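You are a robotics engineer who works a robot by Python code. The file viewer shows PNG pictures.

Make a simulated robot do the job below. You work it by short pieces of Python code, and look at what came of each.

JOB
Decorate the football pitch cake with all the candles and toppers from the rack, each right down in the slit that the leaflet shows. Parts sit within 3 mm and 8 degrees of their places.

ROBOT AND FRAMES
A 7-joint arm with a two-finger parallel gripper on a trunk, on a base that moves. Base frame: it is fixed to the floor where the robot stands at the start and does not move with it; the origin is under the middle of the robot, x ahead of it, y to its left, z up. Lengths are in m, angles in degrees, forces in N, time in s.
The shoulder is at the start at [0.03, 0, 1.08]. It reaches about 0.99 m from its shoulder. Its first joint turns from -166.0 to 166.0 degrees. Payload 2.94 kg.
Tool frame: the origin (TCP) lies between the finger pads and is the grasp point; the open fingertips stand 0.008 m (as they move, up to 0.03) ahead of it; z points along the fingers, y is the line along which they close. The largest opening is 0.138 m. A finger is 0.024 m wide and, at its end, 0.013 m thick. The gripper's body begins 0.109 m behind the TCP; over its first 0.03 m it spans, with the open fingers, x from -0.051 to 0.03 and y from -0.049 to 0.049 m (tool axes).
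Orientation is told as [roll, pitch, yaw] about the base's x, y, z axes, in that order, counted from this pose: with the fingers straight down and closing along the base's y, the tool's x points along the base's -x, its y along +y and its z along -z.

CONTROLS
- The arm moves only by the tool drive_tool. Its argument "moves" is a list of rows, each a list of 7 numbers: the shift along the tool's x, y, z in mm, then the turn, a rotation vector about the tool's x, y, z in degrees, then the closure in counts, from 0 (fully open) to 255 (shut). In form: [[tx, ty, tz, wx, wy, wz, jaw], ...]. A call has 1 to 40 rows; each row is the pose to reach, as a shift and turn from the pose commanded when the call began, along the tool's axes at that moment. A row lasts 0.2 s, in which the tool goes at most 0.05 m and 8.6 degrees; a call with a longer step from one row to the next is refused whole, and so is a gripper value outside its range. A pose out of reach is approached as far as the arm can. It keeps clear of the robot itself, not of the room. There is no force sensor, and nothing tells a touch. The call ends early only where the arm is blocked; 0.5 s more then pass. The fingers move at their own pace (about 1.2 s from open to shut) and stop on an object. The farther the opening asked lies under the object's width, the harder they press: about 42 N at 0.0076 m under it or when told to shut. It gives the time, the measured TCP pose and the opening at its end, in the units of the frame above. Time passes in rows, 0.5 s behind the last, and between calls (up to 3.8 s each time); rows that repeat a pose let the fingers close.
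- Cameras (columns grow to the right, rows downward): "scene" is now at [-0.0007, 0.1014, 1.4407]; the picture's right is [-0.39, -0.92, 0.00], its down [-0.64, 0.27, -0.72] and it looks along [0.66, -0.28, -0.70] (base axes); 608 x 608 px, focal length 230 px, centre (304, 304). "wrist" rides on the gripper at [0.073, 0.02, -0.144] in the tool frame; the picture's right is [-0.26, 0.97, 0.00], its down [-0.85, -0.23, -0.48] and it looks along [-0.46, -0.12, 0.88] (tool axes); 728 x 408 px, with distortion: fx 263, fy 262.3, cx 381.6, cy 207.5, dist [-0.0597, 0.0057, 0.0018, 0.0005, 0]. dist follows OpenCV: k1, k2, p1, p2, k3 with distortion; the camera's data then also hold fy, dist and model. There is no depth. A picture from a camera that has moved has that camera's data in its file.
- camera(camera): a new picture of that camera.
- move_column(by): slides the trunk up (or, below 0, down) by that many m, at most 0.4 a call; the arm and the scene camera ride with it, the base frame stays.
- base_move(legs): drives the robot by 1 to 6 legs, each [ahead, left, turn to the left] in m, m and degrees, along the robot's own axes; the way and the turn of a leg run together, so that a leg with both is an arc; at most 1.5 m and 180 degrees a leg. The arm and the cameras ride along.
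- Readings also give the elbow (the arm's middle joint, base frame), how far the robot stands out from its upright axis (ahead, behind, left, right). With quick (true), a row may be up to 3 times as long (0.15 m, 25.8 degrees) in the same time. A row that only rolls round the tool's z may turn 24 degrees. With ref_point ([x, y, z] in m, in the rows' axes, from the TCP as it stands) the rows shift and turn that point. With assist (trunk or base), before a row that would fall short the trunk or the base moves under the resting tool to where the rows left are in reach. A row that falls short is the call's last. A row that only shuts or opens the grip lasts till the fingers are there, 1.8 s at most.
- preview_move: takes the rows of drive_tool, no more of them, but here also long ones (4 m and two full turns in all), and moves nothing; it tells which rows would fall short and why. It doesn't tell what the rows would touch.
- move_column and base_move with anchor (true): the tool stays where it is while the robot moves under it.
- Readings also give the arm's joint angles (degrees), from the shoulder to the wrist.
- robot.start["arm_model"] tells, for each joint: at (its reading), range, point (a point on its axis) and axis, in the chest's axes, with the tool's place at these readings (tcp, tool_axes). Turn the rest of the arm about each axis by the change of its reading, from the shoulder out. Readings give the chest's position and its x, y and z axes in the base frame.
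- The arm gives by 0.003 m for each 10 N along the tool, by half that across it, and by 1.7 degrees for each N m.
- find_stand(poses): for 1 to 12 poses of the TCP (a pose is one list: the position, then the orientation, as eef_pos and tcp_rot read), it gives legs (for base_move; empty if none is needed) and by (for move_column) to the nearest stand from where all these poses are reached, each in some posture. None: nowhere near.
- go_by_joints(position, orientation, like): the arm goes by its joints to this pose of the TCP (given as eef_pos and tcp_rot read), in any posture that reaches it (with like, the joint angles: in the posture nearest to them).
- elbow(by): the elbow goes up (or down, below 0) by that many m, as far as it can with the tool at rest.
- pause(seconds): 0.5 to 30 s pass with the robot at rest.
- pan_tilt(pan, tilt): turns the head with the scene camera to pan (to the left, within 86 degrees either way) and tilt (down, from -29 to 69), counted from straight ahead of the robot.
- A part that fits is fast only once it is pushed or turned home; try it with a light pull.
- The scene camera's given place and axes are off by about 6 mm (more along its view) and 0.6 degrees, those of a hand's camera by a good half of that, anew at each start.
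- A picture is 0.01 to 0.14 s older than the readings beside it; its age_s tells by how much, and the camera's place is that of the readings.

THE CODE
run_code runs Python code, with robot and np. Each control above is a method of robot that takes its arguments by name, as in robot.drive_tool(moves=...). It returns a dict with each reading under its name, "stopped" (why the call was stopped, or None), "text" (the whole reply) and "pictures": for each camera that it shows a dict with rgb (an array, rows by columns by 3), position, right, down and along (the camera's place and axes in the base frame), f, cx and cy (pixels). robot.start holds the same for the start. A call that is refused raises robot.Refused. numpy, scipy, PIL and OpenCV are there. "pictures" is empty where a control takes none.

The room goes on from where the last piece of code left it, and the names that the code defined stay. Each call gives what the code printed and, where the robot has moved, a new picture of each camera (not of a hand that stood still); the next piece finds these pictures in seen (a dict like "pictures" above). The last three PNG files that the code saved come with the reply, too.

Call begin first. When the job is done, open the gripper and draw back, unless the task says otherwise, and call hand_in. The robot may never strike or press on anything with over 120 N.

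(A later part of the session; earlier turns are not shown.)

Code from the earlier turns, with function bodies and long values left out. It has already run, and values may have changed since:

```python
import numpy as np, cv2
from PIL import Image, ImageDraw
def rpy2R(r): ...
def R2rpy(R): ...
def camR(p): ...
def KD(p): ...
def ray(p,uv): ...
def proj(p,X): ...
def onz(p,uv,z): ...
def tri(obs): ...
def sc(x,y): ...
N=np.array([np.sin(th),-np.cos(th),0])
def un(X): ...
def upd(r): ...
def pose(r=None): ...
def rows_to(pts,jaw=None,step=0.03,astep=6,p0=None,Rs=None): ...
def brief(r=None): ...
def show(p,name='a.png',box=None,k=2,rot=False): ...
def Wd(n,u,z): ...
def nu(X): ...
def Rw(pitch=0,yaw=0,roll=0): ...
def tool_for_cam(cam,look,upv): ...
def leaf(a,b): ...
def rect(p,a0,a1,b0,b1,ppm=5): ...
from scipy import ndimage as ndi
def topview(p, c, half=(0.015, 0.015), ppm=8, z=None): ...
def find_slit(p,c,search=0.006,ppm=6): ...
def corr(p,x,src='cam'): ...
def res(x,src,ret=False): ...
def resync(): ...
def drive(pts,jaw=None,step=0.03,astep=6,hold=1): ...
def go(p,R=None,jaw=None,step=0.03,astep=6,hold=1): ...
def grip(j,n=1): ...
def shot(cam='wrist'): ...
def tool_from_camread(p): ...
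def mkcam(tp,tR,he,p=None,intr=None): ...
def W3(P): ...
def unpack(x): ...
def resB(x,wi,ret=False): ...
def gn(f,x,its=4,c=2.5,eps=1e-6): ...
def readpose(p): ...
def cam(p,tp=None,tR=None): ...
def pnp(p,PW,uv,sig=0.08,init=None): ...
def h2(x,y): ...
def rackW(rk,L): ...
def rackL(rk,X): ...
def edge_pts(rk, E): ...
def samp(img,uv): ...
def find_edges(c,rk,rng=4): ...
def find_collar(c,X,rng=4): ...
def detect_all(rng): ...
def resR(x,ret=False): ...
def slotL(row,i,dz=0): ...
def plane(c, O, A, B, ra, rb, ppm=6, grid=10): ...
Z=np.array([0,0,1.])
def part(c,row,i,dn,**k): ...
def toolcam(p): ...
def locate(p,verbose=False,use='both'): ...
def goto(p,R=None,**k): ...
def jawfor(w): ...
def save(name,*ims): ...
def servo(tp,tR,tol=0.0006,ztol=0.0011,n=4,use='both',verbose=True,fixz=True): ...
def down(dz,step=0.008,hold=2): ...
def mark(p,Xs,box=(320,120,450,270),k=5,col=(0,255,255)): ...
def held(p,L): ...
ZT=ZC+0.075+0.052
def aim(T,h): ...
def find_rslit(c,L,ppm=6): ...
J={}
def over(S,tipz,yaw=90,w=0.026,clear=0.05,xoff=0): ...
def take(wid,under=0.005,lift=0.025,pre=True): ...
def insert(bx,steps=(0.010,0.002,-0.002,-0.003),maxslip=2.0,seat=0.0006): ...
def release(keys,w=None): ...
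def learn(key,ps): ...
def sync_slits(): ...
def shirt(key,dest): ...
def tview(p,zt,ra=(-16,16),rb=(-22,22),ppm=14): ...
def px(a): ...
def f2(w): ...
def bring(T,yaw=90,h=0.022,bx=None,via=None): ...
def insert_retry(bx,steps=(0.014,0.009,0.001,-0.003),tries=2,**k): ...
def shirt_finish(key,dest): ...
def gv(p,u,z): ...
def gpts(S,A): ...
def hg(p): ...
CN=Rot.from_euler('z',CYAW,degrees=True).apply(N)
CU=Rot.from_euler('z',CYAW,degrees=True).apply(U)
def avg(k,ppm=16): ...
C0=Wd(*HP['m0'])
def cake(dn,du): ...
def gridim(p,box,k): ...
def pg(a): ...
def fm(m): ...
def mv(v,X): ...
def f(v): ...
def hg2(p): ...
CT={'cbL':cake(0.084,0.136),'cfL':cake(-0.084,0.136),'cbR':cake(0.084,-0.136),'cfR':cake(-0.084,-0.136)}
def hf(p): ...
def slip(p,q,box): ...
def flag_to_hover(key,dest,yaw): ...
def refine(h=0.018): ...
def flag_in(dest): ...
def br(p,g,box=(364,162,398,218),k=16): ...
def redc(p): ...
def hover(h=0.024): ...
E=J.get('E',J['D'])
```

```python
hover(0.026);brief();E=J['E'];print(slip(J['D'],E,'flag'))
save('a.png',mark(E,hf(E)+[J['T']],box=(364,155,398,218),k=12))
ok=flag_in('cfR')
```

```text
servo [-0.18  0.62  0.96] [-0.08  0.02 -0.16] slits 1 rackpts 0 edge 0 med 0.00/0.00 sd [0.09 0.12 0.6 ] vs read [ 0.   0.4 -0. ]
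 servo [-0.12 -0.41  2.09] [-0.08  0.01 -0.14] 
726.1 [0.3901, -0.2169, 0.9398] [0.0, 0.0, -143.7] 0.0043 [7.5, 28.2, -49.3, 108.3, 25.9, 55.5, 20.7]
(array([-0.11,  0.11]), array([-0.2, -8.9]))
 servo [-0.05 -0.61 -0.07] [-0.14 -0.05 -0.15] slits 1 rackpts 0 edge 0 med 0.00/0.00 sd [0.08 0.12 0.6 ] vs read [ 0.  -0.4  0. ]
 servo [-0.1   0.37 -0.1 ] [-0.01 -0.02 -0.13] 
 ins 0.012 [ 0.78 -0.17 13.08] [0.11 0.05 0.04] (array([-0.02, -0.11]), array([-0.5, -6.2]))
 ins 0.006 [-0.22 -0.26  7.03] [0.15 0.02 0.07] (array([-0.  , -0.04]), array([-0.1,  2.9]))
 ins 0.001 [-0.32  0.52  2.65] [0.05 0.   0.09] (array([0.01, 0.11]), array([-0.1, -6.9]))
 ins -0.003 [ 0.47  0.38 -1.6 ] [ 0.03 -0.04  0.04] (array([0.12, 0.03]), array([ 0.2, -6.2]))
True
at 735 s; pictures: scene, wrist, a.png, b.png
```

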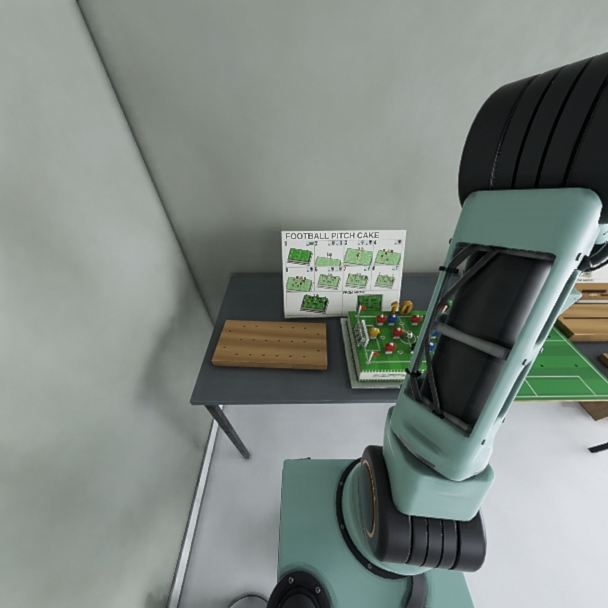

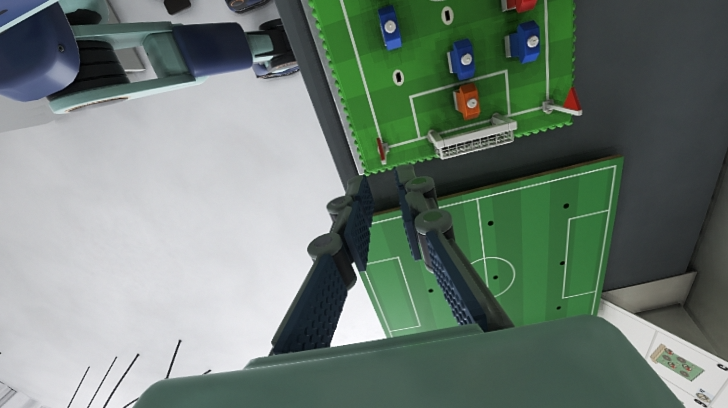

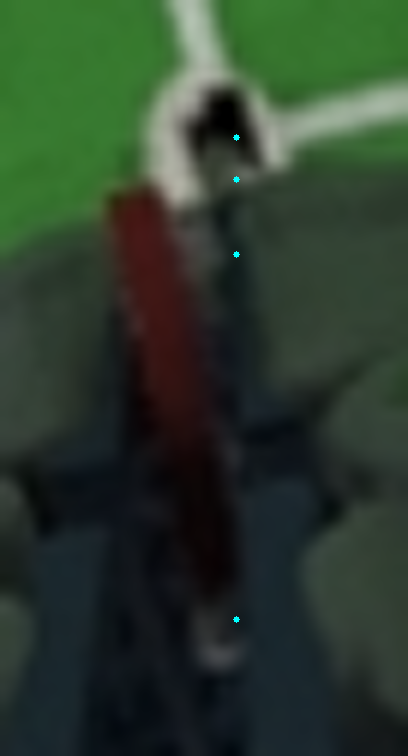

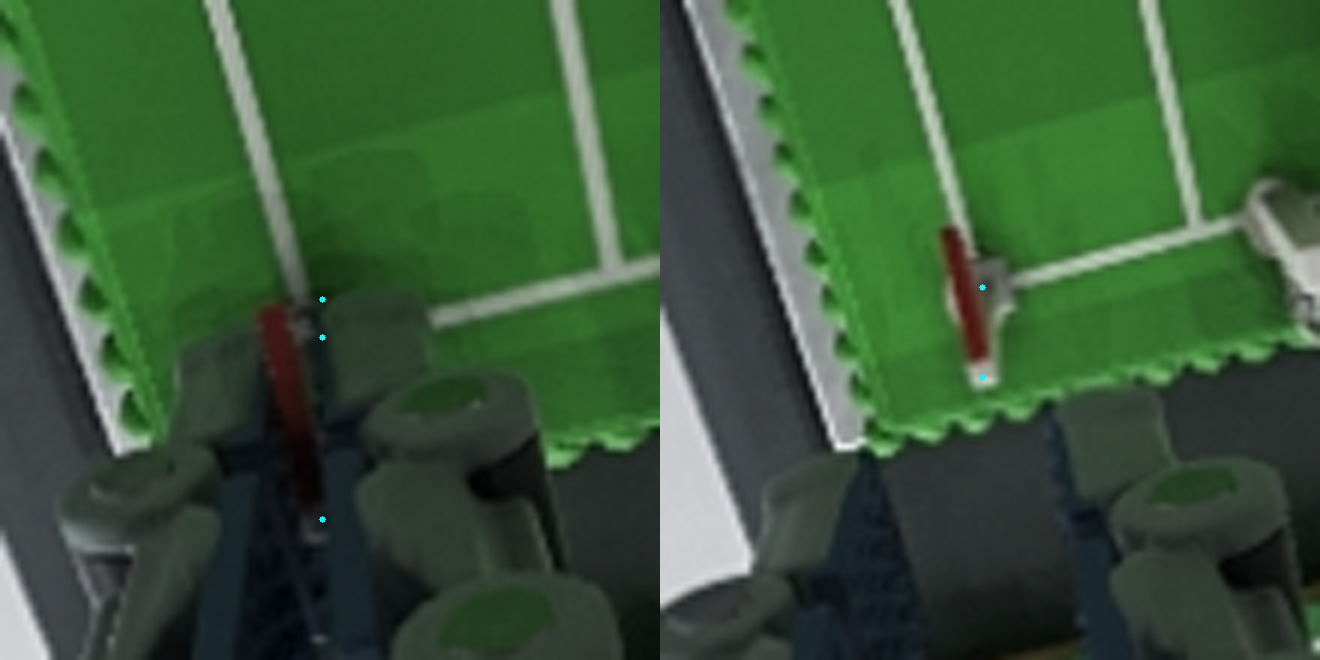

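```python
goto(Wd(0.49,0.33,1.02),Rw(0,0),jaw=0,step=0.03,astep=8,hold=1)
r=upd(robot.elbow(by=0.08))
FV=[]
for n,u,z,pi,ya in [(0.53,0.33,0.99,10,12),(0.53,0.42,0.98,0,12),(0.53,0.23,0.98,0,12),(0.58,0.33,0.99,20,12),(0.44,0.33,0.985,-5,14),(0.44,0.24,0.985,-5,14),(0.44,0.42,0.985,-5,14)]:
    goto(Wd(n,u,z),Rw(pi,ya),hold=3);FV.append(locate(shot(),True,use='cake'))
brief()
LAY={'b-2':'red','b-1':'blue','b1':'red','b2':'blue','m-3':'yellow','m-1':'red','m2':'blue','m3':'orange','f-2':'red','f0':'black','f1':'blue'}
for k,col in LAY.items():
    c=int(k[1:]);X=cake({'b':0.052,'m':0,'f':-0.052}[k[0]],-np.sign(c)*{0:0,1:0.037,2:0.074,3:0.108}[abs(c)])+Z*0.039;obs=[]
    for p in FV:
        q=find_collar(cam(p),X)
        if q is not None: obs.append((cam(p),q))
    if len(obs)>1:
        Y,e=tri(obs);print(k,col,len(obs),np.round(nu(Y-X)*1000,1),max(e))
    else: print(k,'few')
show(FV[4],'a.png',box=(170,20,600,290),k=3.3,rot=True);show(FV[0],'b.png',box=(170,20,600,290),k=3.3,rot=True);
```

```text
slits 5 rackpts 0 edge 0 med 0.02/0.00 sd [0.13 0.13 0.16] vs read [-1.2 -0.  -0.2]
slits 4 rackpts 0 edge 0 med 0.03/0.00 sd [0.12 0.13 0.21] vs read [-0.5 -0.4  0.7]
slits 4 rackpts 0 edge 0 med 0.02/0.00 sd [0.13 0.11 0.19] vs read [-0.2 -0.1  0.1]
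slits 5 rackpts 0 edge 0 med 0.02/0.00 sd [0.14 0.14 0.2 ] vs read [-0.7 -0.  -0.1]
slits 5 rackpts 0 edge 0 med 0.03/0.00 sd [0.13 0.13 0.16] vs read [-0.4 -0.1 -0.4]
slits 4 rackpts 0 edge 0 med 0.05/0.00 sd [0.13 0.15 0.22] vs read [-0.4  0.  -0.1]
slits 5 rackpts 0 edge 0 med 0.03/0.00 sd [0.15 0.13 0.2 ] vs read [-0.1  0.3  0.3]
749.9 [0.596, -0.1098, 0.9873] [0.2, -5.2, -40.4] 0.138 [-7.3, 0.3, -25.3, 126.6, 3.9, 49.0, -34.4]
b-2 red 4 [-0.3 -0.7  0.1] 0.16
b-1 blue 3 [-0.1 -0.5 -0.2] 0.08
b1 red 4 [-0.  -0.5  0. ] 0.2
b2 blue 3 [ 0.1 -0.6 -0.1] 0.08
m-3 yellow 4 [-0.3 -0.7  0.2] 0.09
m-1 red 6 [-0.1 -0.5 -0.1] 0.24
m2 blue 6 [ 0.1 -0.7  0.3] 0.28
m3 orange 4 [-0.  -0.7  0.3] 0.13
f-2 red 7 [-0.  -0.7 -0. ] 0.3
f0 black 6 [ 0.2 -0.6 -0.3] 0.16
f1 blue 7 [-0.  -0.7 -0. ] 0.33
at 750 s; pictures: scene, wrist, a.png, b.png
```

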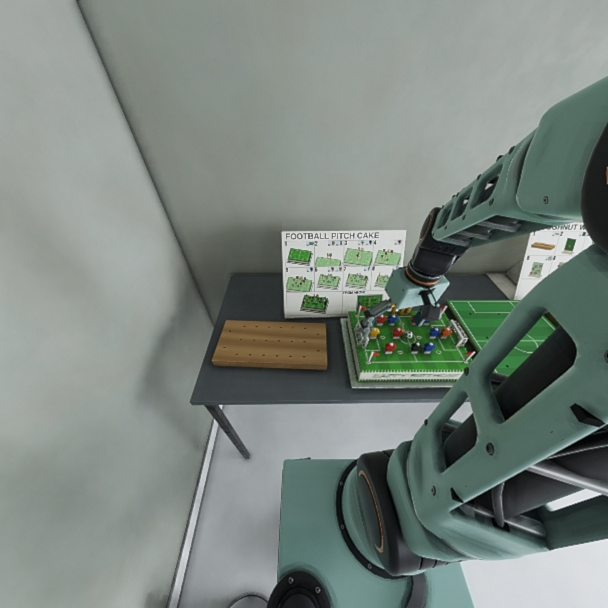

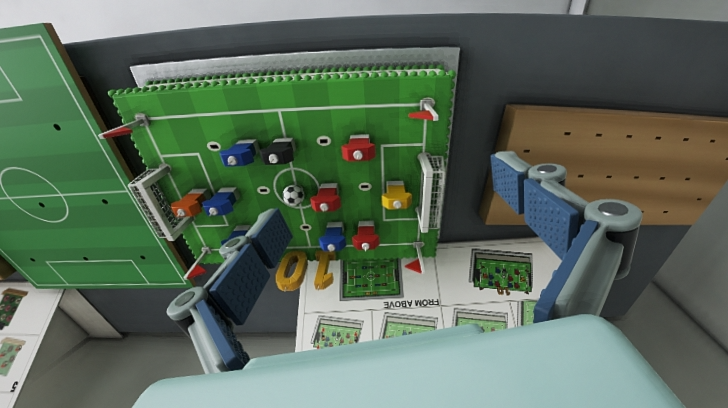

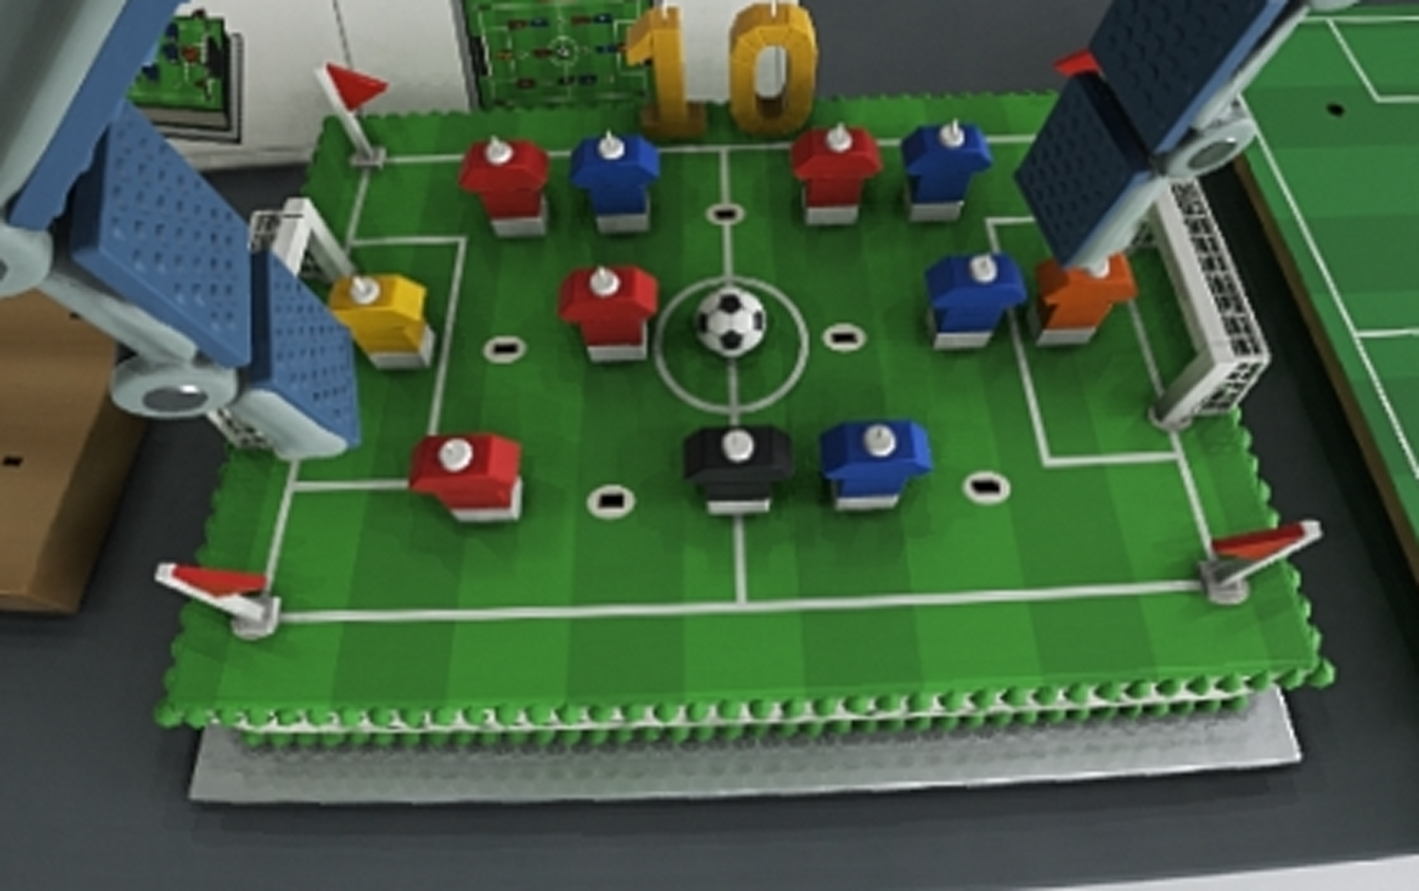

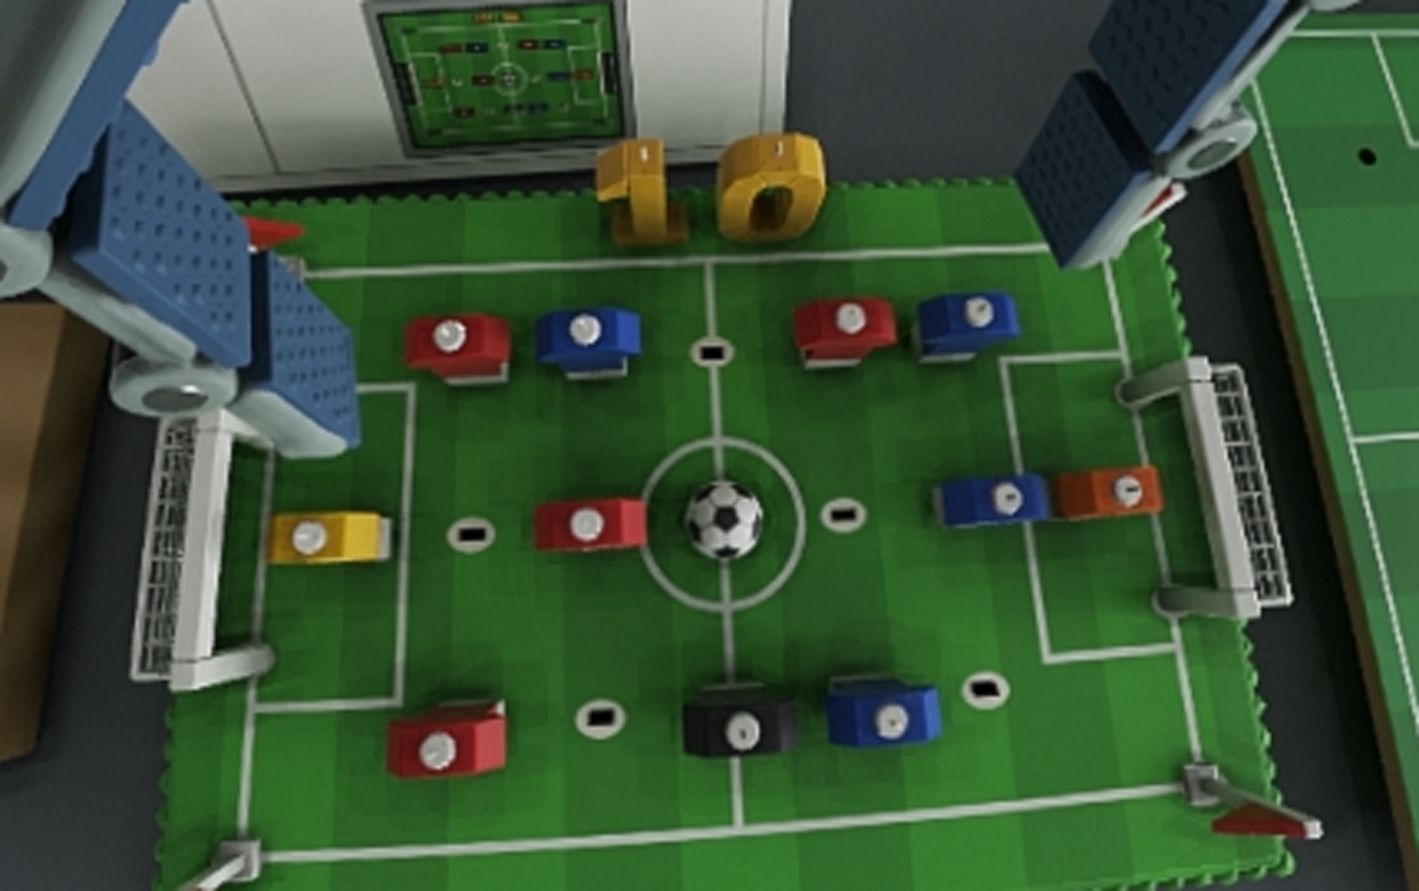

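```python
pts={'cbL':CT['cbL']+Z*.049,'cfL':CT['cfL']+Z*.049,'cbR':CT['cbR']+Z*.049,'cfR':CT['cfR']+Z*.049,'gLb':cake(.032,.136)+Z*.0395,'gLf':cake(-.032,.136)+Z*.0395,'gRb':cake(.032,-.136)+Z*.0395,'gRf':cake(-.032,-.136)+Z*.0395,'one':cake(.096,.0185)+Z*.054,'zero':cake(.096,-.0185)+Z*.054,'ball':C0+Z*.0135}
rows=[]
for p in FV:
    rows.append(np.hstack([plane(cam(p),X,-CU,CN,(-10,10),(-10,10),ppm=6,grid=100) for X in pts.values()]))
Image.fromarray(np.vstack(rows)).save('a.png')
goto(Wd(0.44,0.45,1.12),Rw(0,0),hold=2);brief()
upd(robot.pan_tilt(pan=85,tilt=62));pb=robot.camera(camera='scene')['pictures']['scene']
im=pb['rgb'].copy()
for X in ([0.4151,0.6112,0],[0.4553,0.7939,0],[0.5893,0.5981,0]):
    q=proj(pb,np.array(X,float));cv2.circle(im,(int(q[0]),int(q[1])),2,(255,0,255),-1)
Image.fromarray(im).resize((1000,1000)).save('b.png')
upd(robot.pan_tilt(pan=0,tilt=45));
```

```text
751.4 [0.6216, -0.0928, 1.1189] [0.0, 0.1, -54.0] 0.138 [-9.9, -5.2, -19.4, 108.7, -1.8, 76.3, -9.4]
at 755 s; pictures: scene, wrist, a.png, b.png
```

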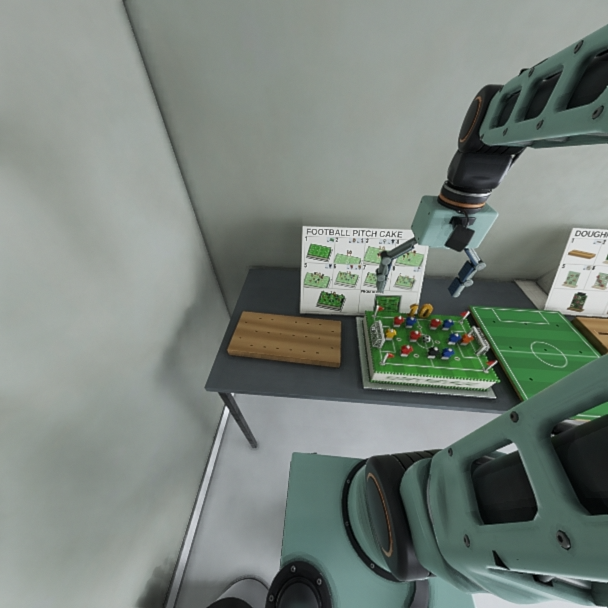

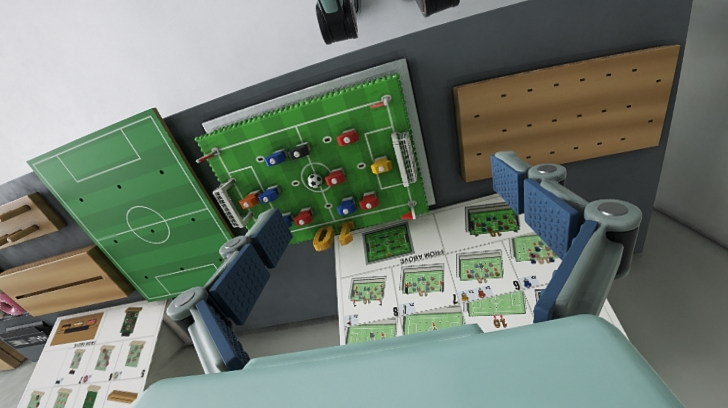

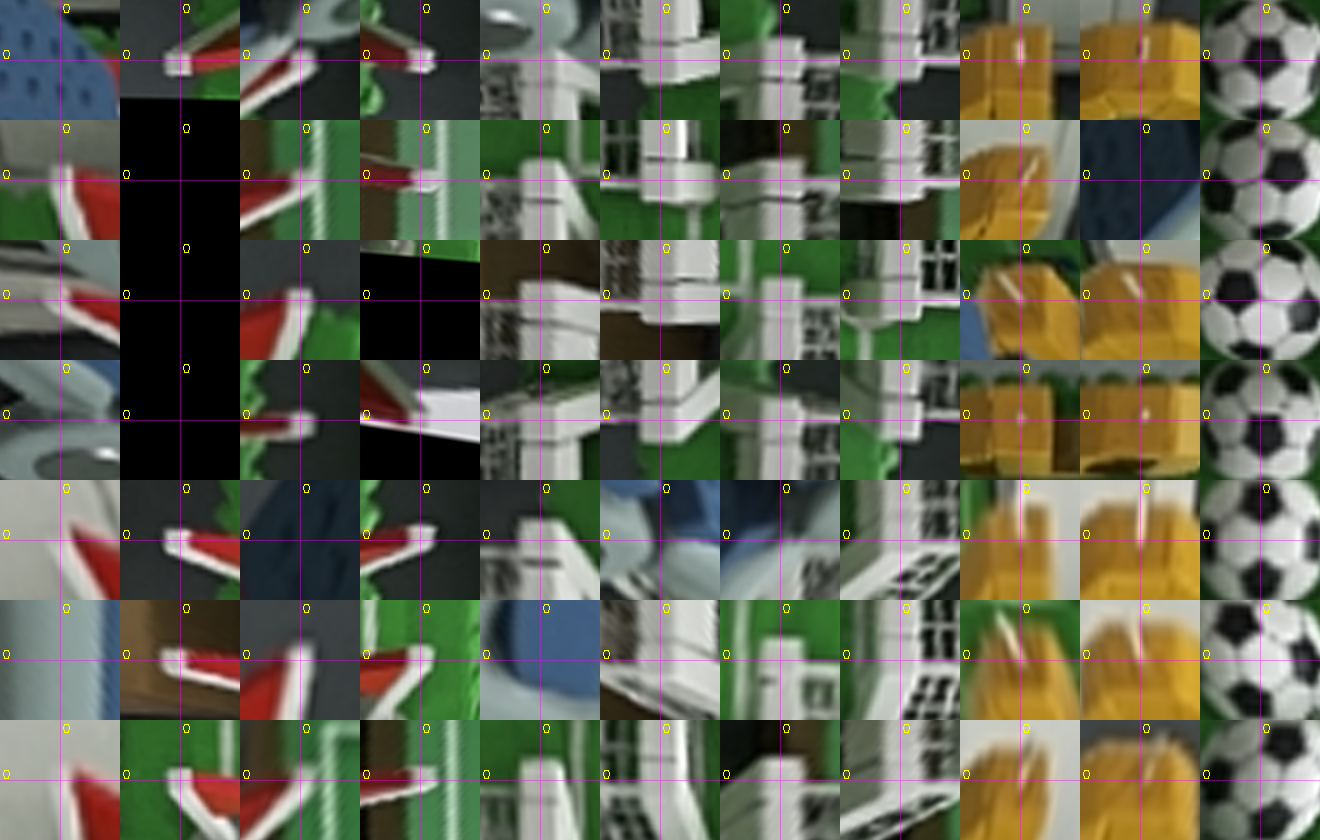

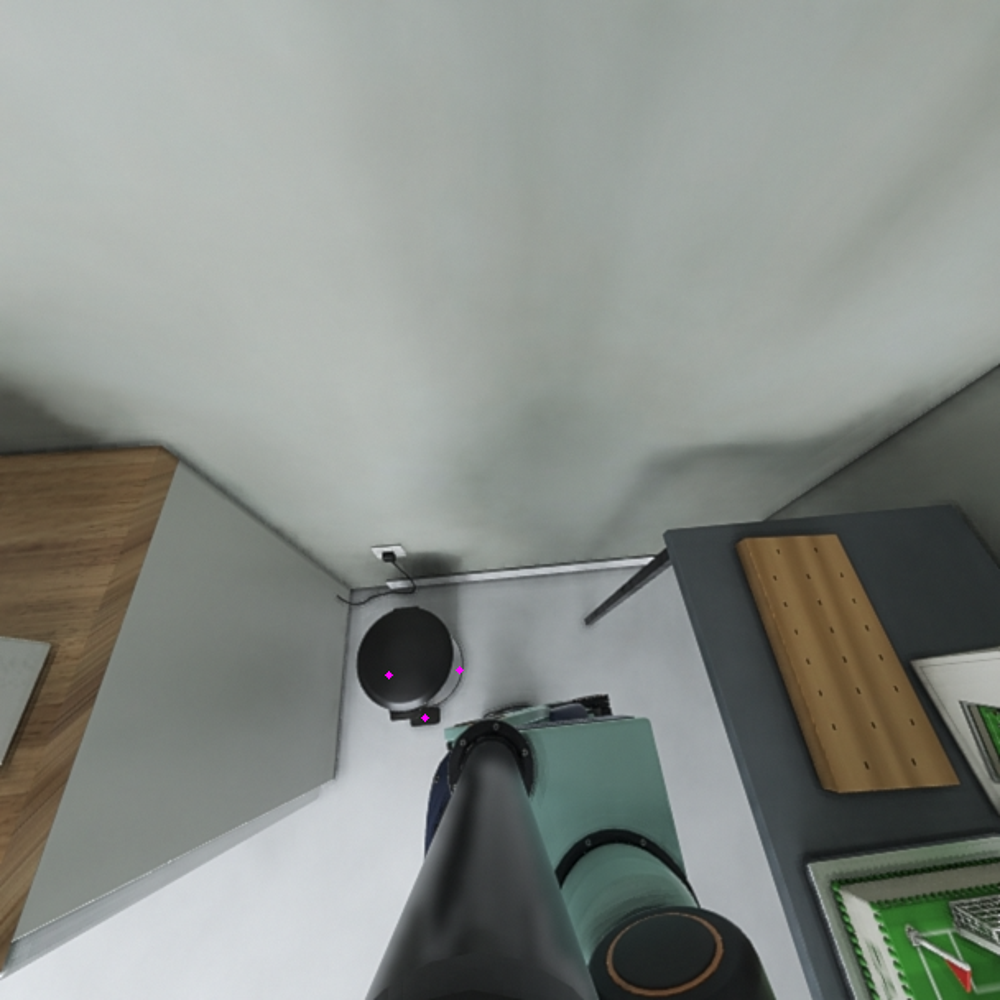

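Request:
hand_in()

```text
Handed in.
```

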